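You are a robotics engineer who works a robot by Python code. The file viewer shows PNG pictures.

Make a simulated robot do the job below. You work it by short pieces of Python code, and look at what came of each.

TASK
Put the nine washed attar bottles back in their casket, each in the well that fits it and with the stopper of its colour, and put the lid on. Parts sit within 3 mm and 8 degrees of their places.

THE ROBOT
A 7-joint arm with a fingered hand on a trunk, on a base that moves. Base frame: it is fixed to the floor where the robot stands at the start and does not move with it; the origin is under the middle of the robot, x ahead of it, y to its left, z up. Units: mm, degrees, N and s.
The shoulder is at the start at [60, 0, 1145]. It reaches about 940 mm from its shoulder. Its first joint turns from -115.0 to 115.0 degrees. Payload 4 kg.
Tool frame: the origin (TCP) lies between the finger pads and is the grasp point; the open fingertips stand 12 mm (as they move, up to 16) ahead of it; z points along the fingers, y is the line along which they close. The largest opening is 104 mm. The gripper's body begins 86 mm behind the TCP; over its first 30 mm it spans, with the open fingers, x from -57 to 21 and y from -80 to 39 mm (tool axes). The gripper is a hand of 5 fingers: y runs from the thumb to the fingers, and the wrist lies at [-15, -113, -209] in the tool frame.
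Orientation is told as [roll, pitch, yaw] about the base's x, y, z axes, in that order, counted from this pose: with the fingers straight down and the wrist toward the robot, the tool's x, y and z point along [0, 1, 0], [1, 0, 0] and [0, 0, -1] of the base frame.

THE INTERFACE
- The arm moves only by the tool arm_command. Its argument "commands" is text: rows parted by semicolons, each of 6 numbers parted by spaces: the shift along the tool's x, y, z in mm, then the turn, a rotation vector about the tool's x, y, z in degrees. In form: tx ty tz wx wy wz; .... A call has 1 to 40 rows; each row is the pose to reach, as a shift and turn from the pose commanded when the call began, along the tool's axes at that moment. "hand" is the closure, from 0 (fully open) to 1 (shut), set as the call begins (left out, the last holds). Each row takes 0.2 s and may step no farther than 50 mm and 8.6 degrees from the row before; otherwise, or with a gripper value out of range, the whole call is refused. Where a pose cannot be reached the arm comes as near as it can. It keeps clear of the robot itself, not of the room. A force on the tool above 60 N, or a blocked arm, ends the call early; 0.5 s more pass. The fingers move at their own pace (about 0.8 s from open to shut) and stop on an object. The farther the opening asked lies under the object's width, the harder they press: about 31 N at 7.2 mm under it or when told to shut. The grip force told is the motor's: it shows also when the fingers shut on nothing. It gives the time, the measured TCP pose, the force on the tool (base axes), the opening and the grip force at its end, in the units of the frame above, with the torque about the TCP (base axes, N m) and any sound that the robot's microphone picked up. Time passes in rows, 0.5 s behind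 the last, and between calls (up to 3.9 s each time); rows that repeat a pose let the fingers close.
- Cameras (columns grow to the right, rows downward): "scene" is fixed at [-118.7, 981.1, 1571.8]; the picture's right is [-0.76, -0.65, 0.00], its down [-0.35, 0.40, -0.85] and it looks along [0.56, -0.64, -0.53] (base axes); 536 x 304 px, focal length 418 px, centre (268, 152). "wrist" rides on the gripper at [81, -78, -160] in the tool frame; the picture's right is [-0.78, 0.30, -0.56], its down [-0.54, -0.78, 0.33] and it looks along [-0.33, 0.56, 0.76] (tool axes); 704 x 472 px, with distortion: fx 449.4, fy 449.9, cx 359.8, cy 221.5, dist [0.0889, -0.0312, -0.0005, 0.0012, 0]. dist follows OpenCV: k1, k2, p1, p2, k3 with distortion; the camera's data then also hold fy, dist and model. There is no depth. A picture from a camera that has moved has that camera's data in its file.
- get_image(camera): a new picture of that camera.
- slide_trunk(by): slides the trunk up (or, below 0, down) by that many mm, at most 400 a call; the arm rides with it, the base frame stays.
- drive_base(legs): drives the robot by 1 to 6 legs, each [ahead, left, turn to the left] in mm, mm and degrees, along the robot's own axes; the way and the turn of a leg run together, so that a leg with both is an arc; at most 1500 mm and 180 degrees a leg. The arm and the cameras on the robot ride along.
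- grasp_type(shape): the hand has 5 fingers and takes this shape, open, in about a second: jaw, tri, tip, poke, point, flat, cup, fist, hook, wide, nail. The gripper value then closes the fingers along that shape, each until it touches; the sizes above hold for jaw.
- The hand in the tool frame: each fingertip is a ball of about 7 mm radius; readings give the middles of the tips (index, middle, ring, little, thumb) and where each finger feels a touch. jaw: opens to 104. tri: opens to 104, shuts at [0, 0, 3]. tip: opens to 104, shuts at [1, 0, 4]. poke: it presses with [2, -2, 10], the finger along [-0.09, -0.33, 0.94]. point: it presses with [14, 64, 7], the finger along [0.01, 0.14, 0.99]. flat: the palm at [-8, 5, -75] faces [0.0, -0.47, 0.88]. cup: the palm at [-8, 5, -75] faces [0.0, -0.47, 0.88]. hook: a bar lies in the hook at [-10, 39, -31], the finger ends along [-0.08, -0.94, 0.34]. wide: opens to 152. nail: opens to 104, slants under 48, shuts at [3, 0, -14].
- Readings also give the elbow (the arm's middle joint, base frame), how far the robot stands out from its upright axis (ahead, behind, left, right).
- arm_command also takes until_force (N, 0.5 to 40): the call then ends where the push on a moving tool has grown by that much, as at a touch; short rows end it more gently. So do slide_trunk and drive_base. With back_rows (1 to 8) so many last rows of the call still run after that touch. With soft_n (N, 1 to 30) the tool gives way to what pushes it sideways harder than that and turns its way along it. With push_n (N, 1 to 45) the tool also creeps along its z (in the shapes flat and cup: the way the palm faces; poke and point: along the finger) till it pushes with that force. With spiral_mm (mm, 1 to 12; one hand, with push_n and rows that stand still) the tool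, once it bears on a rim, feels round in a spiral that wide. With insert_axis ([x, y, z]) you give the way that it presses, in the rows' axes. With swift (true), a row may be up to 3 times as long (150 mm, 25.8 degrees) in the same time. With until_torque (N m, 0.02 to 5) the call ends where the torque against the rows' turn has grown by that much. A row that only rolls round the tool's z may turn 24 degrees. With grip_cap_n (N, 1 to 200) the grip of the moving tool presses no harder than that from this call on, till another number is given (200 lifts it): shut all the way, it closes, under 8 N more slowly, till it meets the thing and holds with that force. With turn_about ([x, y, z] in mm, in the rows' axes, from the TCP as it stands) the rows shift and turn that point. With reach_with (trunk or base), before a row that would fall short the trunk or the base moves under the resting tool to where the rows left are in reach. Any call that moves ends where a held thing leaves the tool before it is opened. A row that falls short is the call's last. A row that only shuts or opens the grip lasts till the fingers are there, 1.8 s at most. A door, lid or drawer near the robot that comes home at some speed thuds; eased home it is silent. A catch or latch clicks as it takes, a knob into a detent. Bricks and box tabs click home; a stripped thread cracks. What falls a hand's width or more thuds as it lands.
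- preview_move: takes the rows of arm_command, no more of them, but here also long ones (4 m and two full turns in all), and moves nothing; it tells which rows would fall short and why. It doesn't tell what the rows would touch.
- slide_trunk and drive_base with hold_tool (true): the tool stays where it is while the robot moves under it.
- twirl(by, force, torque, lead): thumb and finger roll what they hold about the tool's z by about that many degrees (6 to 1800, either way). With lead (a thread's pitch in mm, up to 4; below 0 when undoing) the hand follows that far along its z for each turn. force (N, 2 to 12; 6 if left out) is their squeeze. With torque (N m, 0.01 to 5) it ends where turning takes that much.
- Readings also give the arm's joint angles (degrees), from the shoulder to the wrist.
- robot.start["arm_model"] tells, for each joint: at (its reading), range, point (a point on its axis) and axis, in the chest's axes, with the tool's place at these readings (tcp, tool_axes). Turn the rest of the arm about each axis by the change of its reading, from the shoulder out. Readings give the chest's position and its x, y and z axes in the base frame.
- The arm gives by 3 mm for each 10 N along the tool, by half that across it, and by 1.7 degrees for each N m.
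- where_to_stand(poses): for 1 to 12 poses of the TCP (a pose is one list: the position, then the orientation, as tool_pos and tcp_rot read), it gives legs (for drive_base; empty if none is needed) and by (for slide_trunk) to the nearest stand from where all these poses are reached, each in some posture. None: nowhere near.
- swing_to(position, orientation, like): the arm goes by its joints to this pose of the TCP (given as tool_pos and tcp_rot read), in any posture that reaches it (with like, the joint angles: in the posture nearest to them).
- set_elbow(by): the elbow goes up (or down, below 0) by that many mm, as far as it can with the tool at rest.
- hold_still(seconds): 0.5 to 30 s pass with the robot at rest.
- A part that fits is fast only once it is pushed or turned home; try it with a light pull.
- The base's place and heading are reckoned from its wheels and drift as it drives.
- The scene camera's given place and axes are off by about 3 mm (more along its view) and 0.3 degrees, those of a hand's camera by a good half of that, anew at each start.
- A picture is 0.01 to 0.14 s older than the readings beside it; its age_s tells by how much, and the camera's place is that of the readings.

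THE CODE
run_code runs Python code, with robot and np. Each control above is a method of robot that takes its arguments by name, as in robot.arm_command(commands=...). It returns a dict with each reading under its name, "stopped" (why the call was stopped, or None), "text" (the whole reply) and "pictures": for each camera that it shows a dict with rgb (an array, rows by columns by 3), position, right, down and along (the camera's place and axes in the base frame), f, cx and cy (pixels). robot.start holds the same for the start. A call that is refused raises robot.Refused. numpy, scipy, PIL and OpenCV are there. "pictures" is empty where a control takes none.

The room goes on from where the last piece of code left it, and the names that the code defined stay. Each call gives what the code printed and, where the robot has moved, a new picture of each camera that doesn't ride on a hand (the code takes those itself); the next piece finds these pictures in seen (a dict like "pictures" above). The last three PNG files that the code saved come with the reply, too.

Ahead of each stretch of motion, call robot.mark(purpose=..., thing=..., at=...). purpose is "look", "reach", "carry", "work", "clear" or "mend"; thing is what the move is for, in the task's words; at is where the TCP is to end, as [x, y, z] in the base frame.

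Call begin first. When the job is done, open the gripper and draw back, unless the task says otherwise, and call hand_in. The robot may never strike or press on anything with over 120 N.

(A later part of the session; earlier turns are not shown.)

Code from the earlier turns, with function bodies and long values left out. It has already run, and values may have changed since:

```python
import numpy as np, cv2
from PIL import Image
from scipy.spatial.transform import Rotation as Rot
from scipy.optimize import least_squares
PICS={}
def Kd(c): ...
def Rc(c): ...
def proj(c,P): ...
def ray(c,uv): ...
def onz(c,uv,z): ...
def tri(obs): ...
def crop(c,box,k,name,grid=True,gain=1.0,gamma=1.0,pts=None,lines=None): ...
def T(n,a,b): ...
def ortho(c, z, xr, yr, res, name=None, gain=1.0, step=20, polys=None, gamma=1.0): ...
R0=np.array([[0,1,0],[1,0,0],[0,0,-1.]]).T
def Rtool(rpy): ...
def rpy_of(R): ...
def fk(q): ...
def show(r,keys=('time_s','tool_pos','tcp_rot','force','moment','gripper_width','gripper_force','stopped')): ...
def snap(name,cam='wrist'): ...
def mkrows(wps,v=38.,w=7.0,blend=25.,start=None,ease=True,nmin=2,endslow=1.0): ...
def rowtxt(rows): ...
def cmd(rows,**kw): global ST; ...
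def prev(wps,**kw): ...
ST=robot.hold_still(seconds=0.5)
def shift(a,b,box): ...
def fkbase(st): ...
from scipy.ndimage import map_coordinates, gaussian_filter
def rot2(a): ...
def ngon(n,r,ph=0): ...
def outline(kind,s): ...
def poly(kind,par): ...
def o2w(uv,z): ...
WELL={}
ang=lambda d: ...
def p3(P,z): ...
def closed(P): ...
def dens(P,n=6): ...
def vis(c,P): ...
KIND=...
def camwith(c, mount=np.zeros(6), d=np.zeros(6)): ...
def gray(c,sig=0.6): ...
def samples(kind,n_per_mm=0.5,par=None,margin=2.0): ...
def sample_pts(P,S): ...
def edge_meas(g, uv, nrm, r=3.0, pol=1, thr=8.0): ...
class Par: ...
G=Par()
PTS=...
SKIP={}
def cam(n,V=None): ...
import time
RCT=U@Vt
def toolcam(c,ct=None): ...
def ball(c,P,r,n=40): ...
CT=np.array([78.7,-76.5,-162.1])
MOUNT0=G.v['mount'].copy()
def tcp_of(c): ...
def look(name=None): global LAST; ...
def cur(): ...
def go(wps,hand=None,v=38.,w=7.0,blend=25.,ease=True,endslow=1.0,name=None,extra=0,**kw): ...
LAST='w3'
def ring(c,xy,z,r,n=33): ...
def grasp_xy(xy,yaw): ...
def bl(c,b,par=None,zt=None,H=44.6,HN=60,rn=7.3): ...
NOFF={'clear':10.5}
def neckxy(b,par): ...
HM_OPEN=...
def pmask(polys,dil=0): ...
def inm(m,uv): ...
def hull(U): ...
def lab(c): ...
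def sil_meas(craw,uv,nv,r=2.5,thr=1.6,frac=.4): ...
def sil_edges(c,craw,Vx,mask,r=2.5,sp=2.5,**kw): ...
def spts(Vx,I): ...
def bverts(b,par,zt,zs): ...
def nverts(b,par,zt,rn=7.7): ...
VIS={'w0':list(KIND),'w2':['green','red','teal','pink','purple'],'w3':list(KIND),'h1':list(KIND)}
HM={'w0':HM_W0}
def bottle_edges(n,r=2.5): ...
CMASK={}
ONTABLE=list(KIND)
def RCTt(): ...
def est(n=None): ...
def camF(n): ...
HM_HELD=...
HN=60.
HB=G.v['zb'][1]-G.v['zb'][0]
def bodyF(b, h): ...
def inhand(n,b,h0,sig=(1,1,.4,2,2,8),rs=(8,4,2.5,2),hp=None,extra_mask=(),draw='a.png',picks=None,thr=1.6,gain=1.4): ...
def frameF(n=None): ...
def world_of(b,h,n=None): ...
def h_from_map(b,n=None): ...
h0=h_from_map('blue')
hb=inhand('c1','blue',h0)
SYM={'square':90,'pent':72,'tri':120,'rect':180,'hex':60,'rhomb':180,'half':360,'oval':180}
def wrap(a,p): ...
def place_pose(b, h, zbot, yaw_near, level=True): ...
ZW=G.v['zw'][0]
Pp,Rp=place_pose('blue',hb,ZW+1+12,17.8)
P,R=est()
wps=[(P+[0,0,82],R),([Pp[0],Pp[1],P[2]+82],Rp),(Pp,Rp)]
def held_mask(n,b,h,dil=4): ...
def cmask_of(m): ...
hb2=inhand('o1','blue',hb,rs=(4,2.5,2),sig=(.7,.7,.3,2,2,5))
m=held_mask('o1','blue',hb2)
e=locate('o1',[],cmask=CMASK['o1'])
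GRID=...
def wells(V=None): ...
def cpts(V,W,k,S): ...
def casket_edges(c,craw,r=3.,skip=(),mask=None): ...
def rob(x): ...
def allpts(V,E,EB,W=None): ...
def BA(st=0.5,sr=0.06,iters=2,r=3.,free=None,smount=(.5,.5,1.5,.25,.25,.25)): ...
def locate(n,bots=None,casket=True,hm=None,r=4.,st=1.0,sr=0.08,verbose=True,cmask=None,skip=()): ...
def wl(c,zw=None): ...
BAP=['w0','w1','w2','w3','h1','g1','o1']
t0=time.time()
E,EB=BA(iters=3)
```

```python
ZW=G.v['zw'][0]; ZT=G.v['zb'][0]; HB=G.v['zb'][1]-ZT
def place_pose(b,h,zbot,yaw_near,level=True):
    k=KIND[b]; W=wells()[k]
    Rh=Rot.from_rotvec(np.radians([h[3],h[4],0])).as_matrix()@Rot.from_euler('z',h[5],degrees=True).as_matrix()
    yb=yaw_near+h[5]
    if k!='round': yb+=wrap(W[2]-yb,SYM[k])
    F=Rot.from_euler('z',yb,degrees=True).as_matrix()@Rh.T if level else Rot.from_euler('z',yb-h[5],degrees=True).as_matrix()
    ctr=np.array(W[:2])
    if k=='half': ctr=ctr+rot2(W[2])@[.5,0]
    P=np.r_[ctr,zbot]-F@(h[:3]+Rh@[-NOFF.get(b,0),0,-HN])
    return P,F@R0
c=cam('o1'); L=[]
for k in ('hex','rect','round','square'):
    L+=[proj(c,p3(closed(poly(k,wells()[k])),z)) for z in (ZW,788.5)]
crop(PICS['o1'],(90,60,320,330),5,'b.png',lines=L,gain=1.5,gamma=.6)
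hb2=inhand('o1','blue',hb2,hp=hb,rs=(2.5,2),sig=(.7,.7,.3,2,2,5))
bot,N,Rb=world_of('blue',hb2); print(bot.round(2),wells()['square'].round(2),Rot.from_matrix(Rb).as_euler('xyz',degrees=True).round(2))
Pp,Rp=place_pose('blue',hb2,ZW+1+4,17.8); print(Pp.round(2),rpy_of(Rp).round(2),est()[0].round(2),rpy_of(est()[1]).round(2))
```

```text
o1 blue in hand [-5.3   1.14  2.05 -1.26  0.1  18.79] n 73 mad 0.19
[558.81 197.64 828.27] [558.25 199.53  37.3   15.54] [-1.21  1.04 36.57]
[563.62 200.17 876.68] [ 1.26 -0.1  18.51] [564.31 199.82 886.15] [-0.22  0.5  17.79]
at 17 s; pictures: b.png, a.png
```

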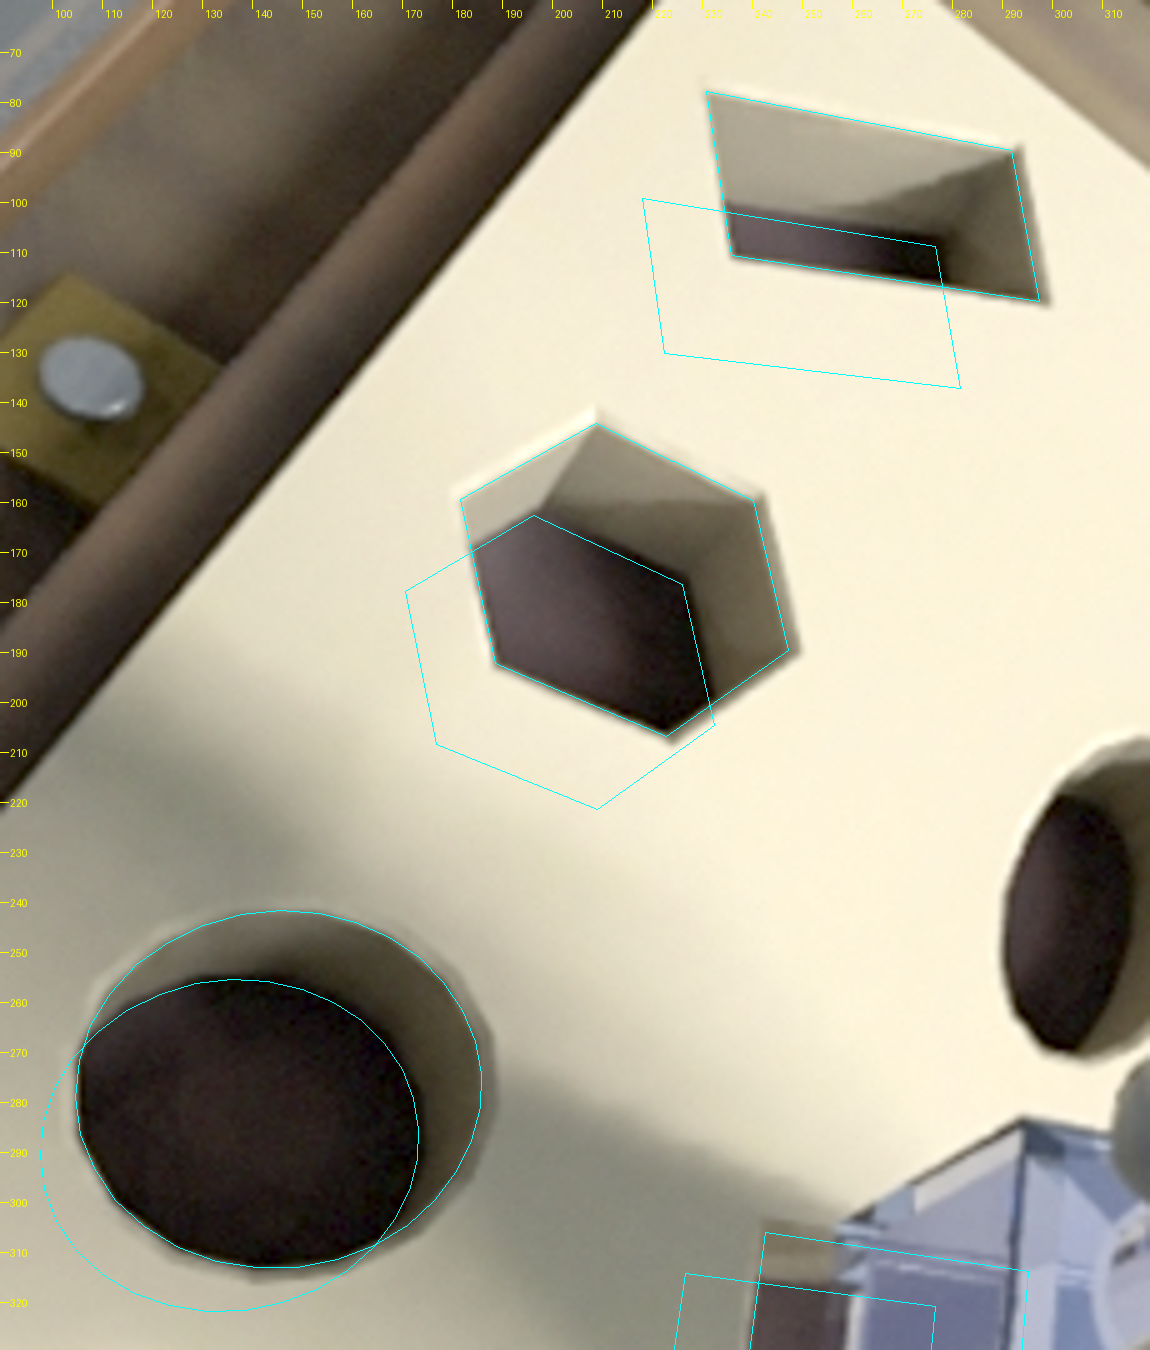

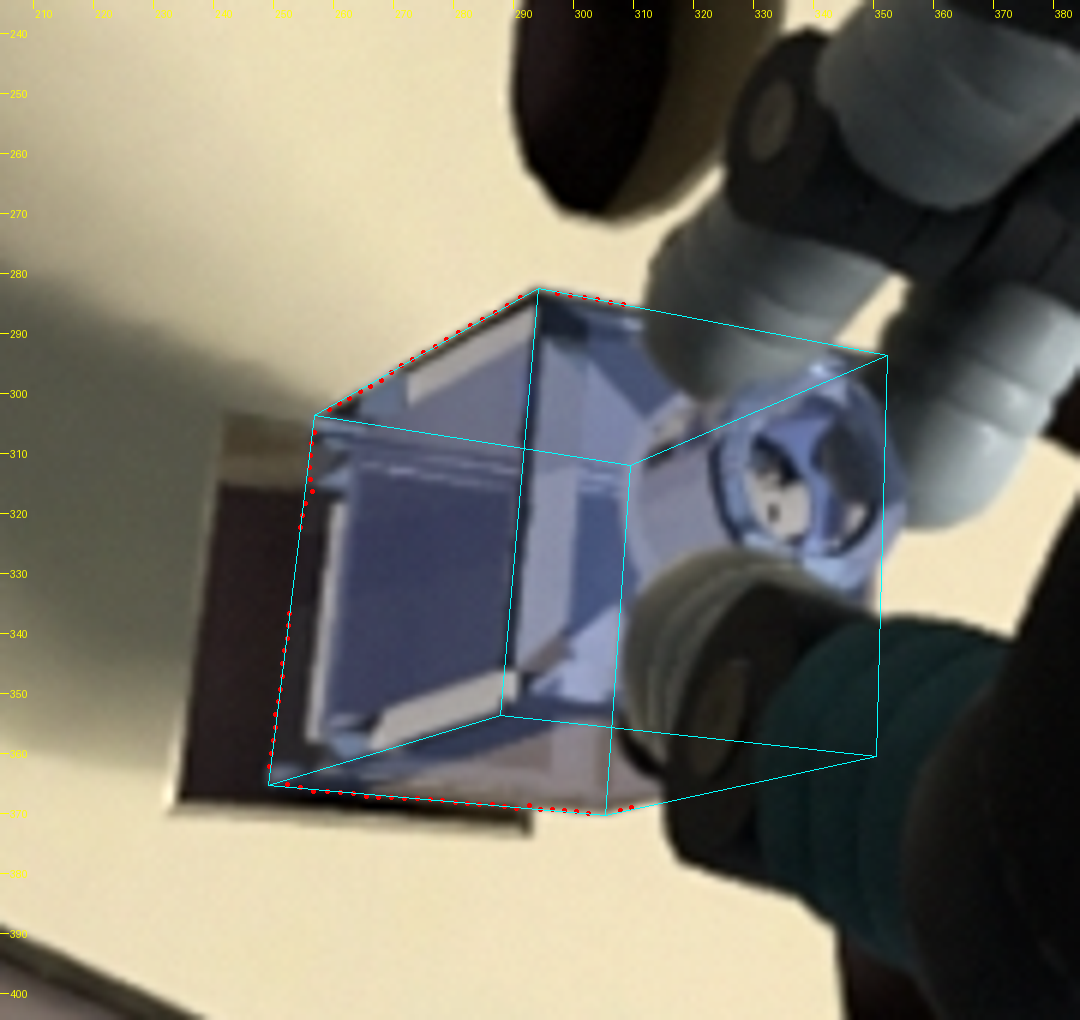

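```python
ZF=790.5
def check(n,b,hp,h0=None,draw='a.png',rs=(4,2.5,2),**kw):
    h=inhand(n,b,hp if h0 is None else h0,hp=hp,rs=rs,sig=(.7,.7,.3,2,2,5),draw=None,**kw)
    m=held_mask(n,b,h); m=np.maximum(m,placed_mask(n))
    e=locate(n,[],cmask=cmask_of(m),hm=HM_HELD,skip=[KIND[x] for x in PLACED])
    bot,N,Rb=world_of(b,h,n); W=wells()[KIND[b]]; eu=Rot.from_matrix(Rb).as_euler('xyz',degrees=True)
    print('foot-well',(bot[:2]-W[:2]).round(2),'foot z',bot[2].round(1),'tilt',eu[:2].round(1),'dyaw',round(wrap(eu[2]-W[2],SYM.get(KIND[b],1)),1))
    if draw:
        c=camF(n); V=bodyF(b,h); k=len(V)//2
        L=[proj(c,closed(V[:k])),proj(c,closed(V[k:]))]+([proj(c,V[[i,i+k]]) for i in range(k)] if k<8 else [])
        I,es,nv=sil_edges(c,PICS[n],V,pmask([HM_HELD],2),2,sp=2.)
        crop(PICS[n],(205,245,375,400),6,draw,gain=1.3,lines=L+[proj(cam(n),p3(closed(poly(KIND[b],W)),ZW))],pts=es)
    return h
PLACED=[]
def placed_par(b):
    W=wells()[KIND[b]]; return np.r_[W[:3],G.v['B'+b][3:]]
def placed_mask(n,dil=6):
    c=cam(n); Hs=[]
    for b in PLACED:
        V=np.r_[bverts(b,placed_par(b),ZW,ZF+HB),nverts(b,placed_par(b),ZF),nverts(b,placed_par(b),ZF+(20 if b in STOPPERED else 0),9)]
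        if vis(c,V).all(): Hs.append(hull(proj(c,V)))
    return pmask(Hs,dil)
STOPPERED=[]
go([(Pp,Rp)],name='o1b',v=8)
hb3=check('o1b','blue',hb,hb2)
```

```text
o1b rows 4 t 18.5 est [562.  199.3 875.9] [ 0.8   0.11 18.72] err [-1.7 -0.9 -0.8] read [561.7, 200.2, 877.5] F [-0.4, -0.3, -0.9] w 6.7 5.2 stop None
o1b blue in hand [-5.23  1.45  2.1  -1.77  0.78 18.21] n 73 mad 0.3
o1b located [ 0.8   0.58  1.41 -0.03 -0.01 -0.  ] n 265 mad 0.15 tcp [562.8 199.9 877.3]
foot-well [-1.32 -1.23] foot z 819.5 tilt [-0.7  1.1] dyaw -0.4
at 19 s; pictures: scene, a.png
```

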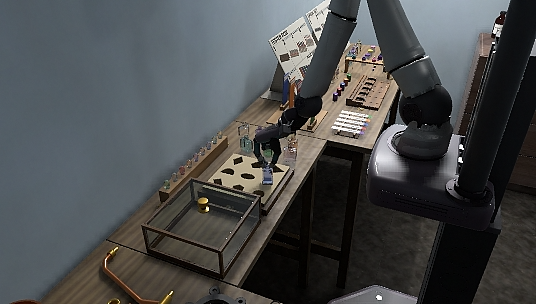

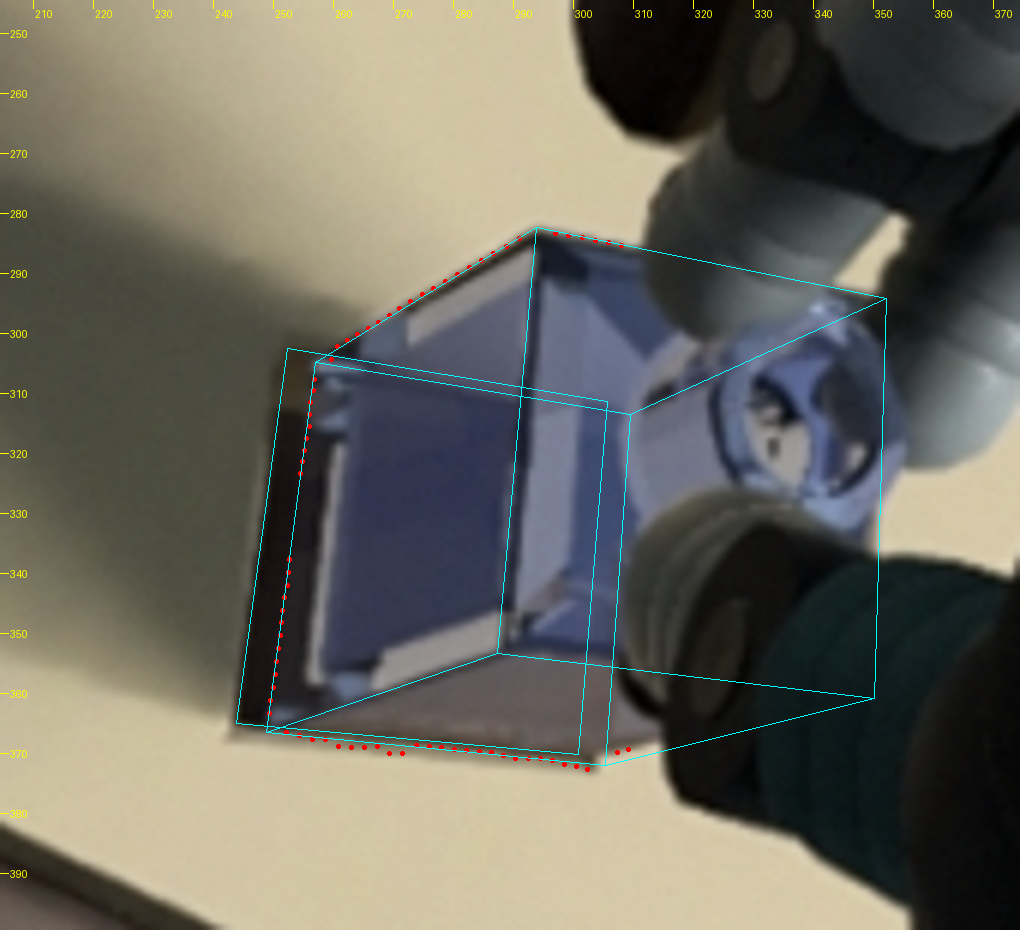

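```python
def insert(b,h,name,over=1.0,uf=3.0,level=True):
    P,R=est(); bot,N,Rb=world_of(b,h); z0=bot[2]; yaw=rpy_of(R)[2]
    print('before: foot-well',(bot[:2]-wells()[KIND[b]][:2]).round(2),'z',z0.round(1))
    top=ZW+1
    zs=list(np.arange(z0,top+2.5,-4.))[1:]+[top+2,top+.3,top-1.5,top-3.5,top-7,top-11.5,top-16,ZF+4.5,ZF+2.3,ZF+.6,ZF-over]
    zs=[z for z in zs if z<z0-.5]
    rows=[]; nb=max(1,sum(z>top+1.5 for z in zs))
    for i,z in enumerate(zs):
        Pp,Rp=place_pose(b,h,z,yaw,level); a=min(1,(i+1)/nb)
        d=Pp-P; d[:2]*=a
        rows.append(np.r_[R.T@d,a*np.degrees(Rot.from_matrix(R.T@Rp).as_rotvec())])
    cmd(np.array(rows),until_force=uf); look(name)
    m=np.maximum(held_mask(name,b,h,8),placed_mask(name))
    locate(name,[],cmask=cmask_of(m),hm=HM_HELD,skip=[KIND[x] for x in PLACED]+[KIND[b]])
    bot,N,Rb=world_of(b,h,name)
    print('t',ST['time_s'],'stop',ST['stopped'],'F',ST['force'],'M',ST['moment'],'w',ST['gripper_width'],ST['gripper_force'],'foot (if not slipped)',(bot[:2]-wells()[KIND[b]][:2]).round(2),'above floor',round(bot[2]-ZF,1),ST.get('sound'))
    c=cam(name); crop(PICS[name],(205,245,375,400),6,'a.png',gain=1.3,lines=bl(c,b,placed_par(b),ZF,HB))
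insert('blue',hb2,'i1'); print(ST['text'])
```

```text
before: foot-well [-0.79 -0.8 ] z 819.4
i1 located [ 1.14 -0.6  -0.64 -0.01 -0.01 -0.02] n 244 mad 0.14 tcp [563.6 199.8 851.3]
t 21.3 stop stopped in row 11: the force on the tool changed by as much as was asked; the commanded pose now lies on the row's line, as far along as the tool got F [-0.2, 0.7, 0.2] M [0.0, 0.01, 0.02] w 8.0 6.6 foot (if not slipped) [-0.11 -0.2 ] above floor 2.9 None
time_s: 21.3
tool_pos: [564.0, 198.6, 851.3]
tcp_rot: [1.5, 0.0, 18.6]
force: [-0.2, 0.7, 0.2]
moment: [0.0, 0.01, 0.02]
gripper_width: 8.0
gripper_force: 6.6
shape: tri
fingertips: [[7.6, 6.8, 4.7], [-8.5, 6.3, 2.9], [-25.3, -3.6, -65.0], [-36.9, -5.9, -70.5], [0.0, -15.9, 1.6]]
touch: [[5.0, 3.0, 4.8], [-5.2, 1.8, 3.7], -, -, [-0.7, -10.6, 3.2]]
joint angles: [27.7, 45.0, 23.3, 128.6, 10.6, -27.6, -27.5]
elbow: [422.9, 40.7, 1392.7]
joints allow a turn about the tool's z of: [350.0, -230.0]
trunk travel left (down, up): [-726.0, 264.0]
robot x, y, heading: [117.7, 65.3, 17.6]
stands out: [512.0, 276.0, 276.0, 276.0]
chest position: [119.7, 65.7, 1145.2]
chest axes: [[0.9523, 0.3051, -0.0013], [-0.3051, 0.9523, -0.0003], [0.0012, 0.0007, 1.0]]
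stopped in row 11: the force on the tool changed by as much as was asked; the commanded pose now lies on the row's line, as far along as the tool got
at 21 s; pictures: scene, a.png
```

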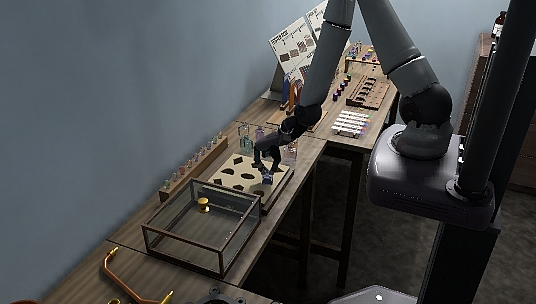

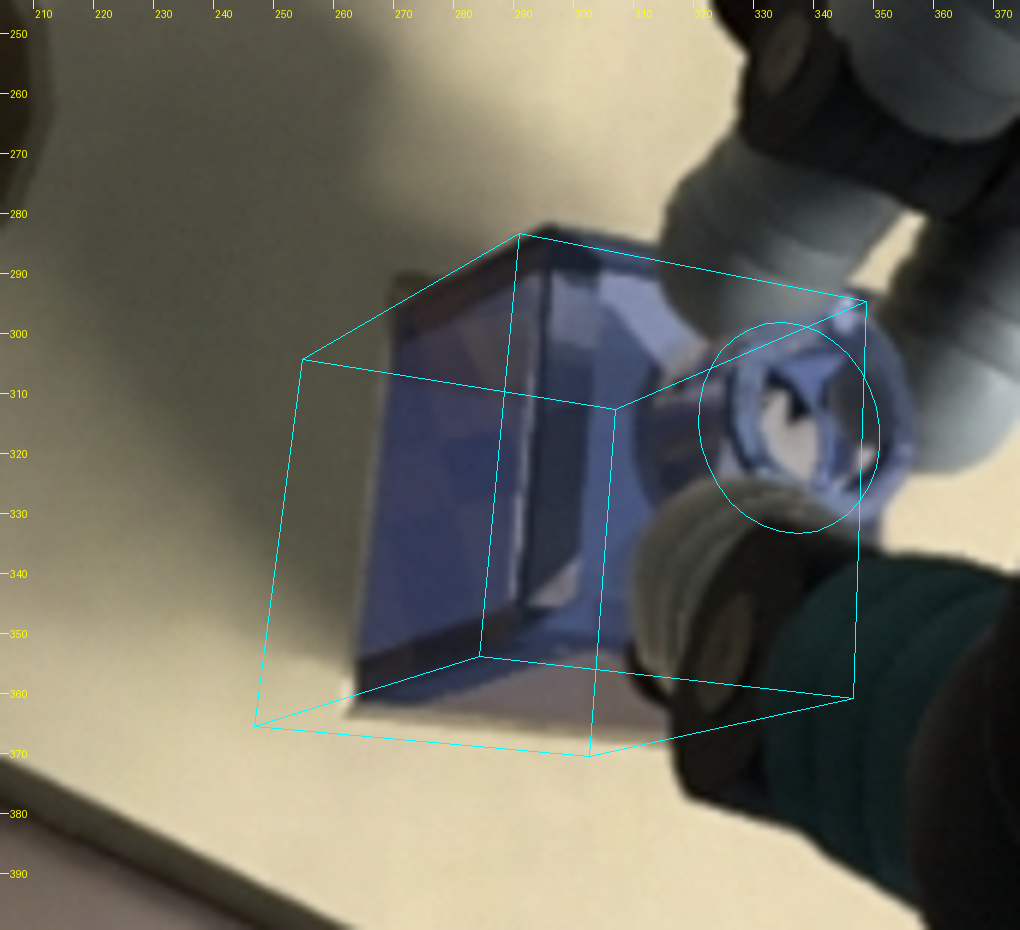

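```python
robot.mark(purpose='clear',thing='blue square bottle',at=[564,200,900])
cmd(np.zeros((1,6)),hand=0.66); show(ST); look('r1')
def placed_fit(n,b,hm=HM_OPEN,draw='a.png',z0=None,box=(205,245,375,400),sig=.5):
    c=cam(n); par=placed_par(b); x=np.array([0,0,0,(ZF if z0 is None else z0)])
    def V(x):
        q=par.copy(); q[:3]+=x[:3]; return bverts(b,q,ZW+1,x[3]+HB)
    k=len(V(x))//2
    for r in (5,3,2):
        m=pmask([hm,hull(proj(c,nverts(b,par,x[3])))],2)
        I,e,nv=sil_edges(c,PICS[n],V(x),m,r,sp=2.); ok=(I[:,0]>=k)|(I[:,1]>=k); I,e,nv=I[ok],e[ok],nv[ok]
        x=least_squares(lambda x:np.r_[rob(((proj(c,spts(V(x),I))-e)*nv).sum(1)/.6)*.7,x[:2]/sig,x[2]/2],x).x
    print(n,b,'in well: dx,dy,dyaw,foot z',x.round(2),len(e))
    q=par.copy(); q[:3]+=x[:3]
    if draw: crop(PICS[n],box,6,draw,gain=1.3,lines=bl(c,b,q,x[3],HB),pts=e)
    return x
m=pmask([HM_OPEN,hull(proj(cam('i1'),bverts('blue',placed_par('blue'),ZF,ZF+55)))],5)
locate('r1',[],cmask=cmask_of(m),skip=['square'])
x=placed_fit('r1','blue',z0=793)
```

```text
{'time_s': 23.0, 'tool_pos': [564.1, 198.4, 851.6], 'tcp_rot': [1.5, -0.1, 18.6], 'force': [0.9, 0.4, -0.1], 'moment': [0.02, 0.03, 0.0], 'gripper_width': 36.6, 'gripper_force': 0.0, 'stopped': None}
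r1 located [ 1.02 -0.65 -0.64 -0.01 -0.   -0.02] n 245 mad 0.15 tcp [563.7 199.6 851.7]
r1 blue in well: dx,dy,dyaw,foot z [-3.0000e-02 -4.5000e-01  5.2000e-01  7.9233e+02] 46
at 23 s; pictures: scene, a.png
```

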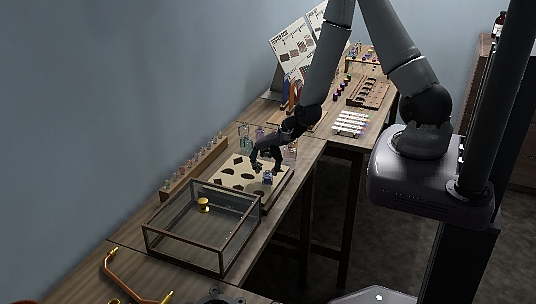

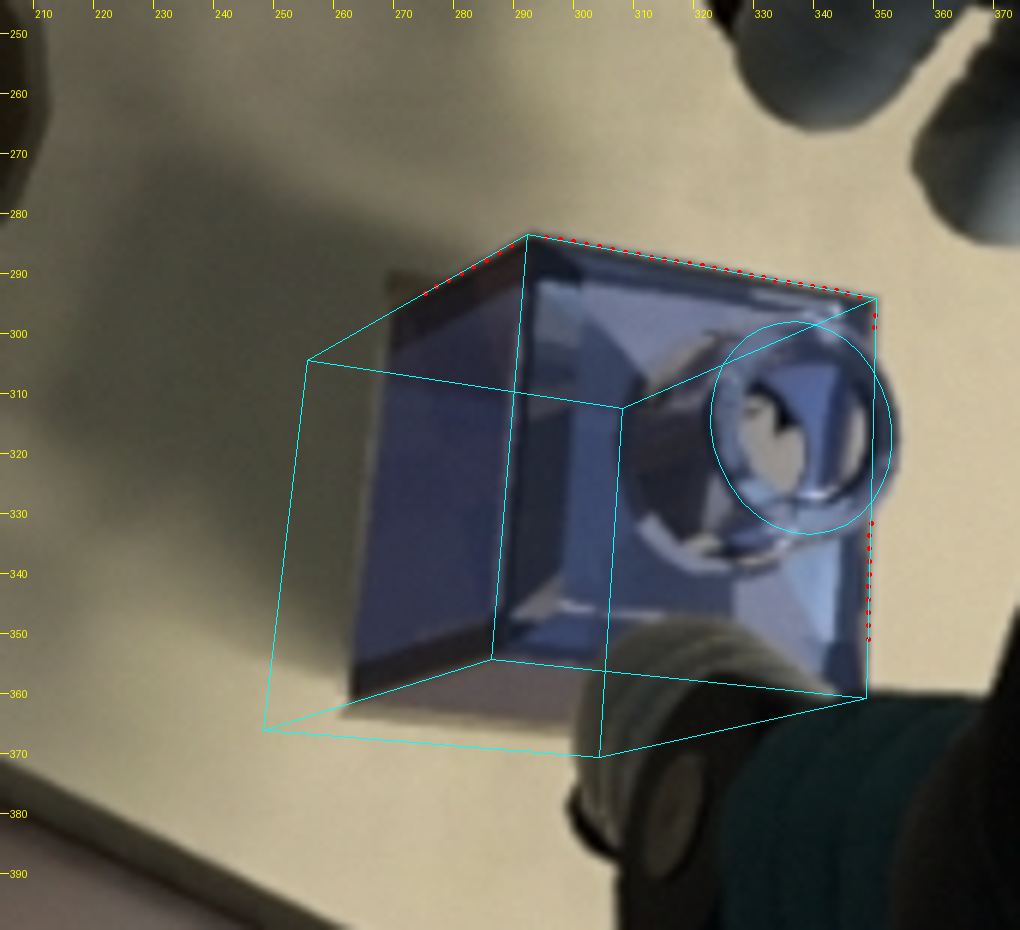

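```python
ZF=792.2; PLACED.append('blue')
NK=np.array([-5.0,1.0])
def grasp_xy(xy,yaw): return np.array(xy)-rot2(yaw)@NK
NAME={'blue':'blue square bottle','orange':'orange pentagon bottle','pink':'pink oval bottle','green':'green hexagon bottle','red':'red round bottle','yellow':'yellow triangle bottle','teal':'teal rectangle bottle','purple':'purple rhombus bottle','clear':'clear half-round bottle'}
def fl(P): return [round(float(x),1) for x in P]
def cas_mask(n): return cmask_of(np.maximum(np.maximum(pmask([HM_OPEN],4),placed_mask(n)),pmask([hull(proj(cam(n),V)) for V in [np.r_[bverts(b,G.v['B'+b],ZT,ZT+HB),nverts(b,G.v['B'+b],ZT)] for b in ONTABLE] if vis(cam(n),V).all()],5)))
def neck_in_hand(b,n=None): return h_from_map(b,n)[:3].round(2)
def hover_bottle(b,yaw,release=False,zt=892):
    xy=grasp_xy(neckxy(b,G.v['B'+b]),yaw); P,R=est()
    robot.mark(purpose='reach',thing=NAME[b],at=fl([*xy,ZT+58.3]))
    d=xy-P[:2]; u=d/np.linalg.norm(d)
    wps=[([P[0],P[1],zt-8],R),([*(xy-u*12),zt],yaw),([*xy,ZT+58.3+22],yaw)]
    go(wps,blend=22,name='h'+b,endslow=1.3)
    locate('h'+b,ONTABLE,cmask=cas_mask('h'+b),skip=[KIND[x] for x in PLACED])
    print('neck in hand',neck_in_hand(b))
def down_bottle(b,yaw):
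    xy=grasp_xy(neckxy(b,G.v['B'+b]),yaw)
    go([([*xy,ZT+58.3],yaw)],name='g'+b,v=14)
    locate('g'+b,ONTABLE,cmask=cas_mask('g'+b),skip=[KIND[x] for x in PLACED])
    h=neck_in_hand(b); print('neck in hand',h)
    crop(PICS['g'+b],(205,235,385,405),5,'a.png',gain=1.3,lines=bl(cam('g'+b),b,H=HB))
    return h
def close_bottle(b):
    cmd(np.zeros((1,6)),hand=1.0,grip_cap_n=7.5); n=look('c'+b); G.v['d'+n]=G.v['dg'+b].copy()
    print('w',ST['gripper_width'],ST['gripper_force'],ST.get('touch'),ST['fingertips'])
    h0=h_from_map(b,n); h0[:2]=NK
    return inhand(n,b,h0,rs=(5,3,2.5,2),draw='b.png')
hover_bottle('orange',24)
h=down_bottle('orange',24)
if np.abs(h[:2]-NK).max()<1.8 and abs(h[2]-1.7)<1.5: hb=close_bottle('orange')
```

```text
horange rows 11 t 26.4 est [640.  -26.1 860.1] [ 0.29 -0.21 23.75] err [-1.6  0.3 -3. ] read [641.2, -24.3, 860.8] F [-0.8, 0.2, -0.2] w 36.6 0.1 stop None
horange located [ 0.49  0.36  0.42 -0.02 -0.01  0.02] n 345 mad 0.31 tcp [640.6 -25.7 860.6]
neck in hand [ -4.37  -0.15 -17.77]
gorange rows 4 t 27.6 est [643.  -26.9 841.4] [-0.34  0.14 23.9 ] err [ 1.4 -0.6  0.3] read [641.9, -25.0, 843.5] F [0.2, -0.6, 0.1] w 36.6 0.0 stop None
gorange located [-0.96  0.65  0.46  0.02  0.03 -0.07] n 351 mad 0.27 tcp [642.  -26.3 841.8]
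neck in hand [-5.33  1.01  0.98]
w 6.4 8.5 [[4.7, 5.5, 4.1], [-5.6, 3.9, 3.9], None, None, [0.8, -8.2, 3.3]] [[9.5, 7.6, 3.6], [-8.8, 7.6, 4.9], [-25.4, -7.2, -57.7], [-35.3, -8.1, -64.7], [0.9, -14.1, 2.9]]
corange orange in hand [-2.99  1.78  1.54 -0.57  0.12  0.73] n 71 mad 0.15
at 29 s; pictures: scene, a.png, b.png
```

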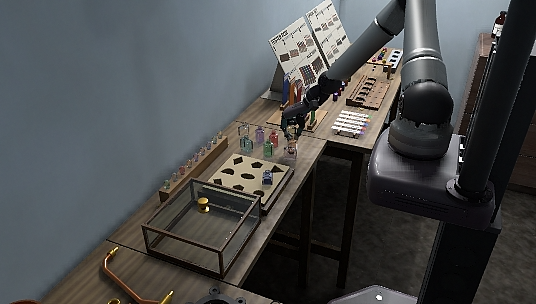

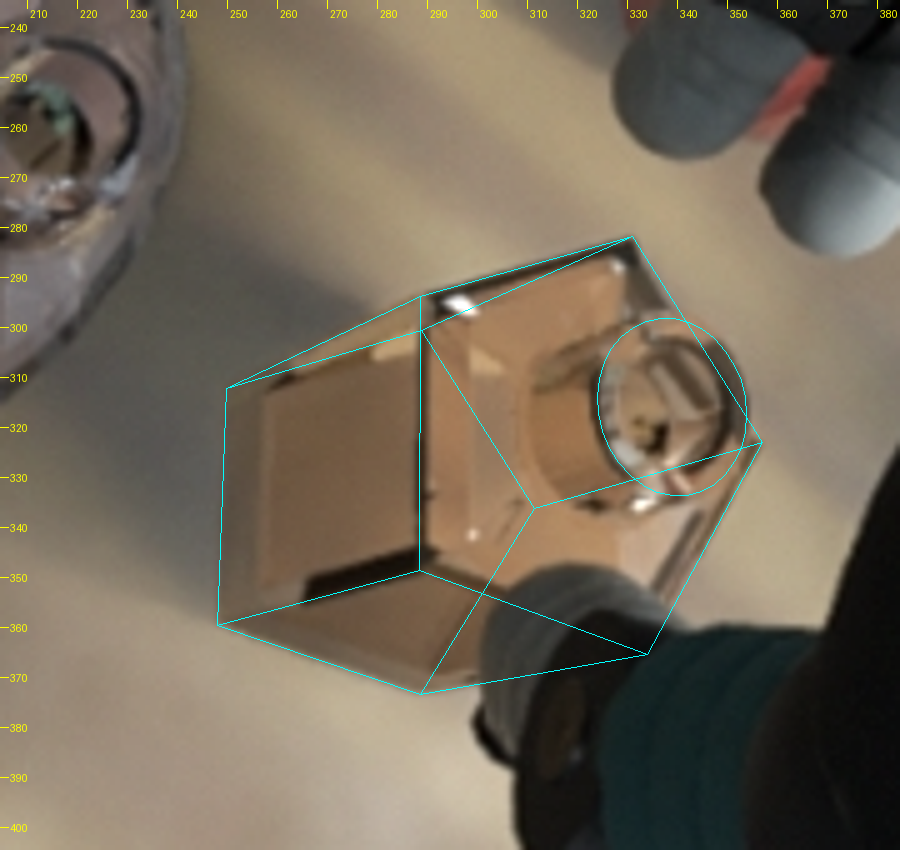

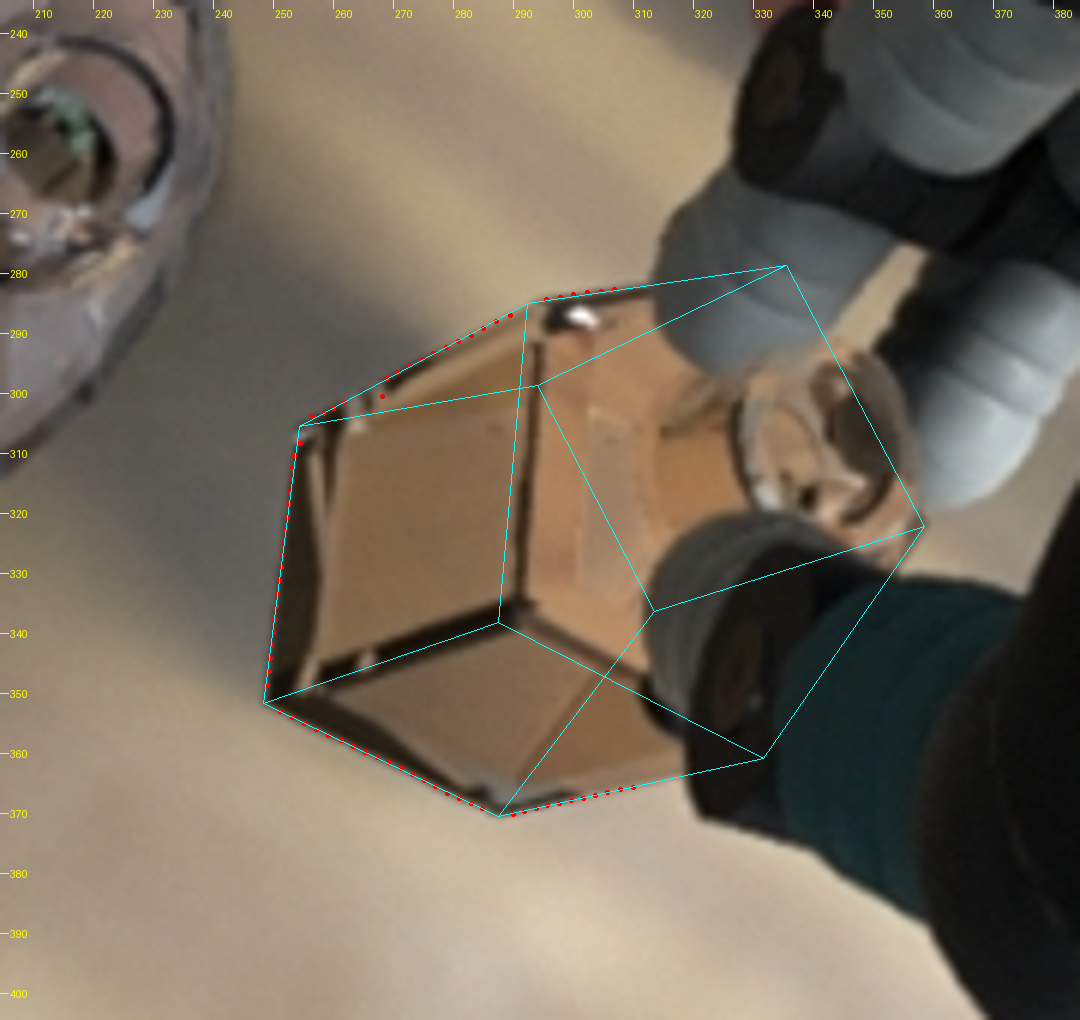

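```python
def well_edge_mask(n,dil=3):
    m=np.zeros((472,704),np.uint8); c=cam(n)
    for k,v in wells().items():
        P=p3(dens(poly('rect' if k=='ins' else k,v),4),ZW+.6)
        if vis(c,P).all(): cv2.polylines(m,[np.round(proj(c,P)*8).astype(np.int32)],False,1,2*dil+1,shift=3)
    return m
def inhand(n,b,h0,sig=(1.5,1,.5,2,2,8),rs=(8,4,2.5,2),hp=None,xm=None,draw='a.png',picks=None,thr=1.6,gain=1.4,lines=()):
    c=camF(n); m=pmask([HM_HELD],2); h=np.array(h0,float); hp=h.copy() if hp is None else np.array(hp,float)
    if xm is not None: m=np.maximum(m,xm)
    pk=None
    if picks is not None:
        picks=np.array(picks,float); U=proj(c,bodyF(b,h)); idx=[np.argmin(np.linalg.norm(U-q,axis=1)) for q in picks]
        pk=lambda x:(proj(c,bodyF(b,x)[idx])-picks).ravel()/.6
        h=least_squares(lambda x:np.r_[pk(x),(x-hp)/sig],h).x
    for r in rs:
        I,e,nv=sil_edges(c,PICS[n],bodyF(b,h),m,r,sp=2.,thr=thr,frac=.5 if r>3 else .4)
        def f(x,det=False):
            y=((proj(c,spts(bodyF(b,x),I))-e)*nv).sum(1)
            if det: return y
            return np.r_[rob(y/(.6 if r<3 else 1.5))*.7,(x-hp)/np.array(sig),pk(x) if pk else []]
        h=least_squares(f,h).x
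    V=bodyF(b,h); k=len(V)//2
    L=[proj(c,closed(V[:k])),proj(c,closed(V[k:]))]+([proj(c,V[[i,i+k]]) for i in range(k)] if k<8 else [])+[ring(c,h[:2],h[2],7.6)]+list(lines)
    if draw: crop(PICS[n],(205,235,385,405),6,draw,gain=gain,lines=L,pts=e if len(rs) else None)
    if len(rs): print(n,b,'in hand',h.round(2),'n',len(e),'mad',round(np.median(np.abs(f(h,True)))*1.48,2))
    return h
def check(n,b,hp,h0=None,draw='a.png',rs=(4,2.5,2),**kw):
    m=np.maximum(held_mask(n,b,hp,7),placed_mask(n))
    e=locate(n,[],cmask=cmask_of(m),hm=HM_HELD,skip=[KIND[x] for x in PLACED]); W=wells()[KIND[b]]
    h=inhand(n,b,hp if h0 is None else h0,hp=hp,rs=rs,sig=(.7,.7,.3,1.5,1.5,3),draw=draw,xm=well_edge_mask(n),lines=[proj(cam(n),p3(closed(poly(KIND[b],W)),ZW))],gain=1.3,**kw)
    for hh,s in ((hp,'as gripped'),(h,'as seen')):
        bot,N,Rb=world_of(b,hh,n); eu=Rot.from_matrix(Rb).as_euler('xyz',degrees=True)
        print(s,'foot-well',(bot[:2]-W[:2]).round(2),'foot z',bot[2].round(1),'tilt',eu[:2].round(1),'dyaw',round(wrap(eu[2]-W[2],SYM.get(KIND[b],1)),1))
    return h
def carry(b,h,yaw_near,lift=88,hov=13):
    P,R=est(); Pp,Rp=place_pose(b,h,ZW+1+hov,yaw_near,level=np.hypot(*h[3:5])>1.5)
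    robot.mark(purpose='carry',thing=NAME[b],at=fl(Pp-[0,0,hov+22.5]))
    wps=[(P+[0,0,lift],R),([Pp[0],Pp[1],P[2]+lift],Rp),(Pp,Rp)]
    rows=mkrows(wps,blend=26,endslow=1.5); t=robot.preview_move(commands=rowtxt(rows))['text']
    if not t.startswith('every row is in reach'): print(t); return None
    go(wps,blend=26,name='o'+b,endslow=1.5); ONTABLE.remove(b)
    return check('o'+b,b,h)
hb2=carry('orange',hb,17.3)
```

```text
oorange rows 11 t 33.1 est [647.1 155.  888.9] [ 0.11  0.05 16.84] err [0.3 0.5 2.7] read [646.6, 154.0, 887.6] F [-0.5, -0.2, -1.0] w 5.8 7.4 stop None
oorange located [-0.14 -0.48 -0.78  0.02  0.01  0.04] n 225 mad 0.18 tcp [646.9 154.5 888.1]
oorange orange in hand [-3.42  1.27  1.6  -1.95 -1.45 -3.74] n 56 mad 0.45
as gripped foot-well [ 0.03 -0.  ] foot z 829.6 tilt [-0.5  0.2] dyaw 0.3
as seen foot-well [ 1.77 -1.52] foot z 829.7 tilt [-1.8 -1.5] dyaw -4.1
at 33 s; pictures: scene, a.png
```

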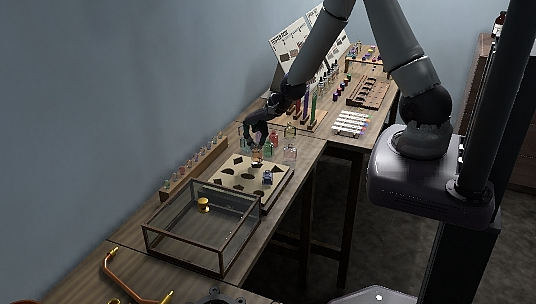

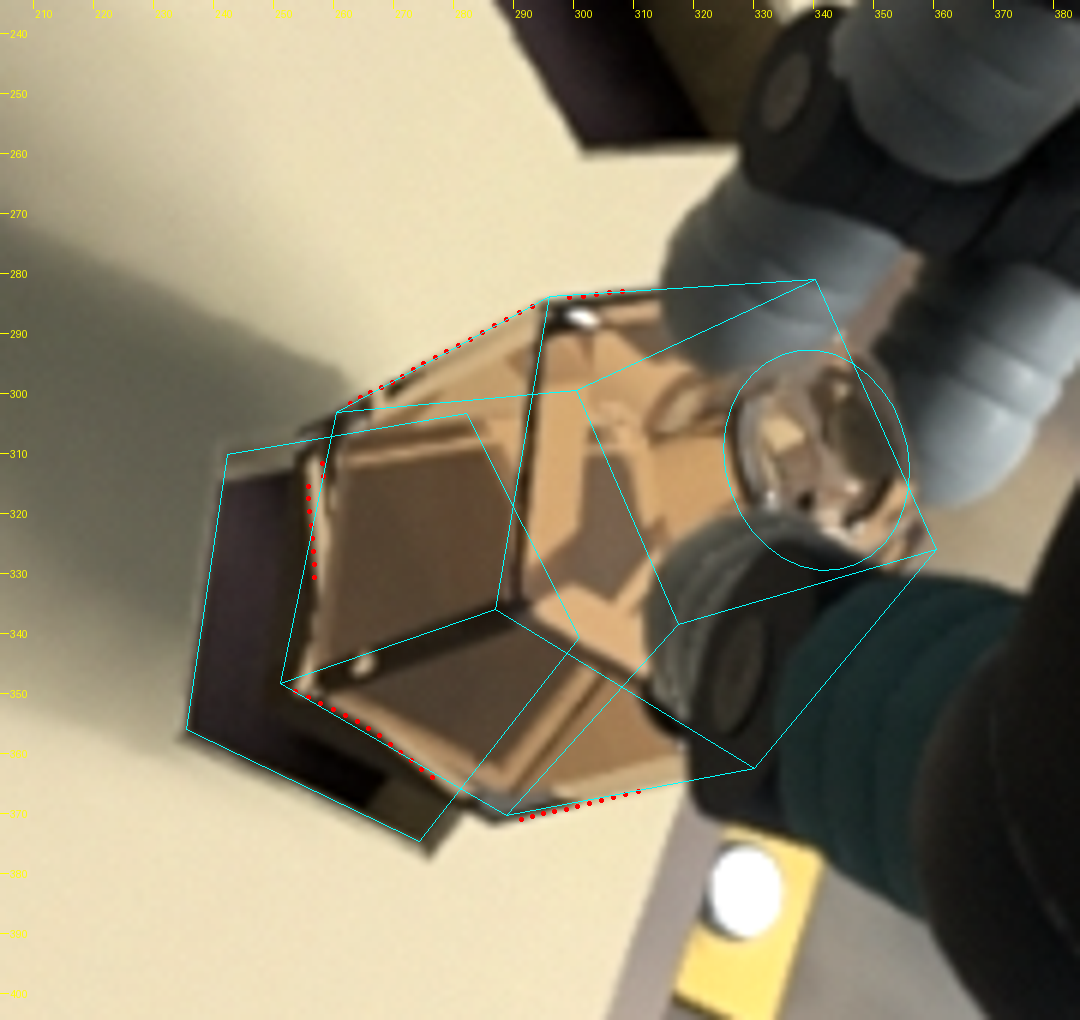

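```python
def hlines(n,b,h):
    c=camF(n); V=bodyF(b,h); k=len(V)//2
    return [proj(c,closed(V[:k])),proj(c,closed(V[k:]))]+([proj(c,V[[i,i+k]]) for i in range(k)] if k<8 else [])+[ring(c,h[:2],h[2],7.6)]
def pair(ns,b,h,name='a.png',box=(225,262,365,392),k=6):
    ims=[crop(PICS[n],box,k,None,gain=1.35,lines=hlines(n,b,h)) for n in ns]
    o=Image.new('RGB',(sum(i.width for i in ims),ims[0].height)); x=0
    for i in ims: o.paste(i,(x,0)); x+=i.width
    o.save(name)
pair(['corange','oorange'],'orange',hb)
pair(['c1','o1'],'blue',np.array([-4.98,0.97,2.11,0.4,-0.54,19.2]),'b.png')
```

```text
at 33 s; pictures: a.png, b.png
```

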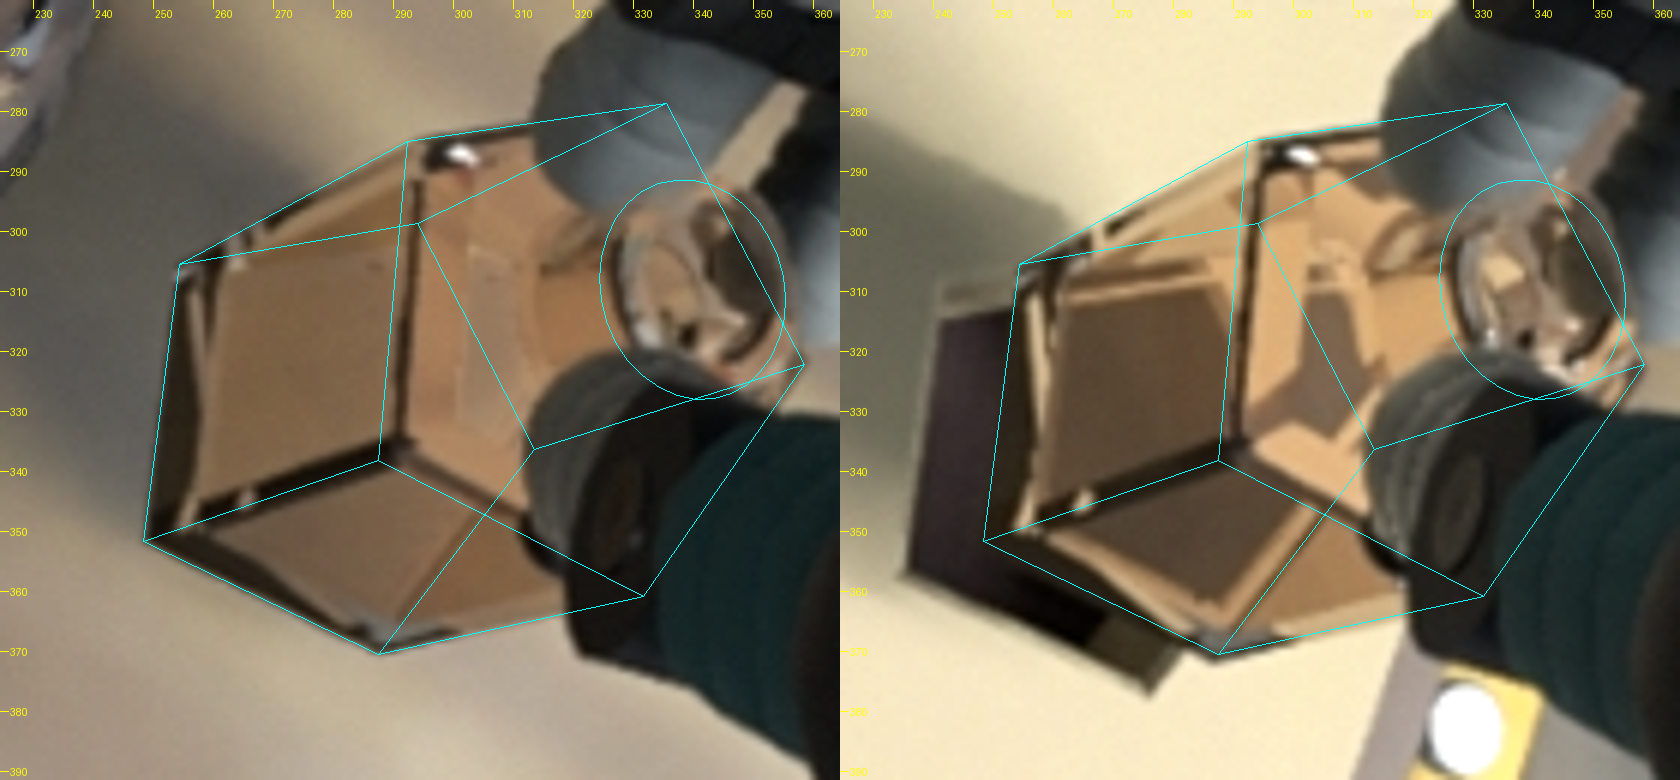

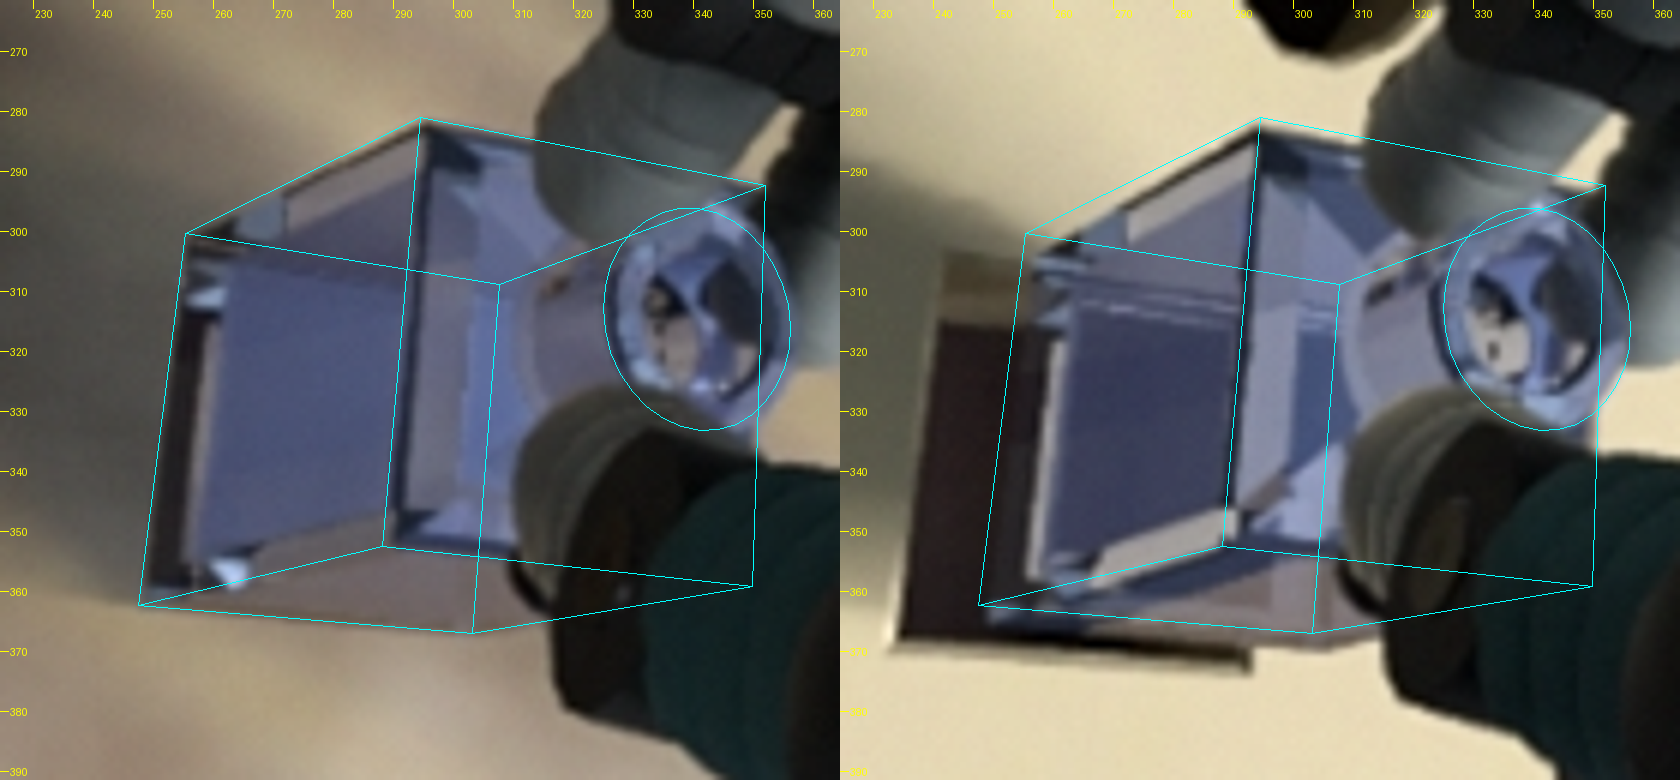

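```python
insert('orange',hb,'iorange',level=False,over=1.5)
```

```text
before: foot-well [ 0.03 -0.  ] z 829.6
iorange located [-0.19 -0.27 -0.15 -0.01 -0.01  0.06] n 182 mad 0.26 tcp [647.  154.3 851.6]
t 36.7 stop stopped in row 14: the force on the tool changed by as much as was asked; the commanded pose now lies on the row's line, as far along as the tool got F [-0.4, -0.1, 0.5] M [0.03, 0.01, 0.03] w 6.6 7.3 foot (if not slipped) [ 0.07 -0.17] above floor 1.0 None
at 37 s; pictures: scene, a.png
```

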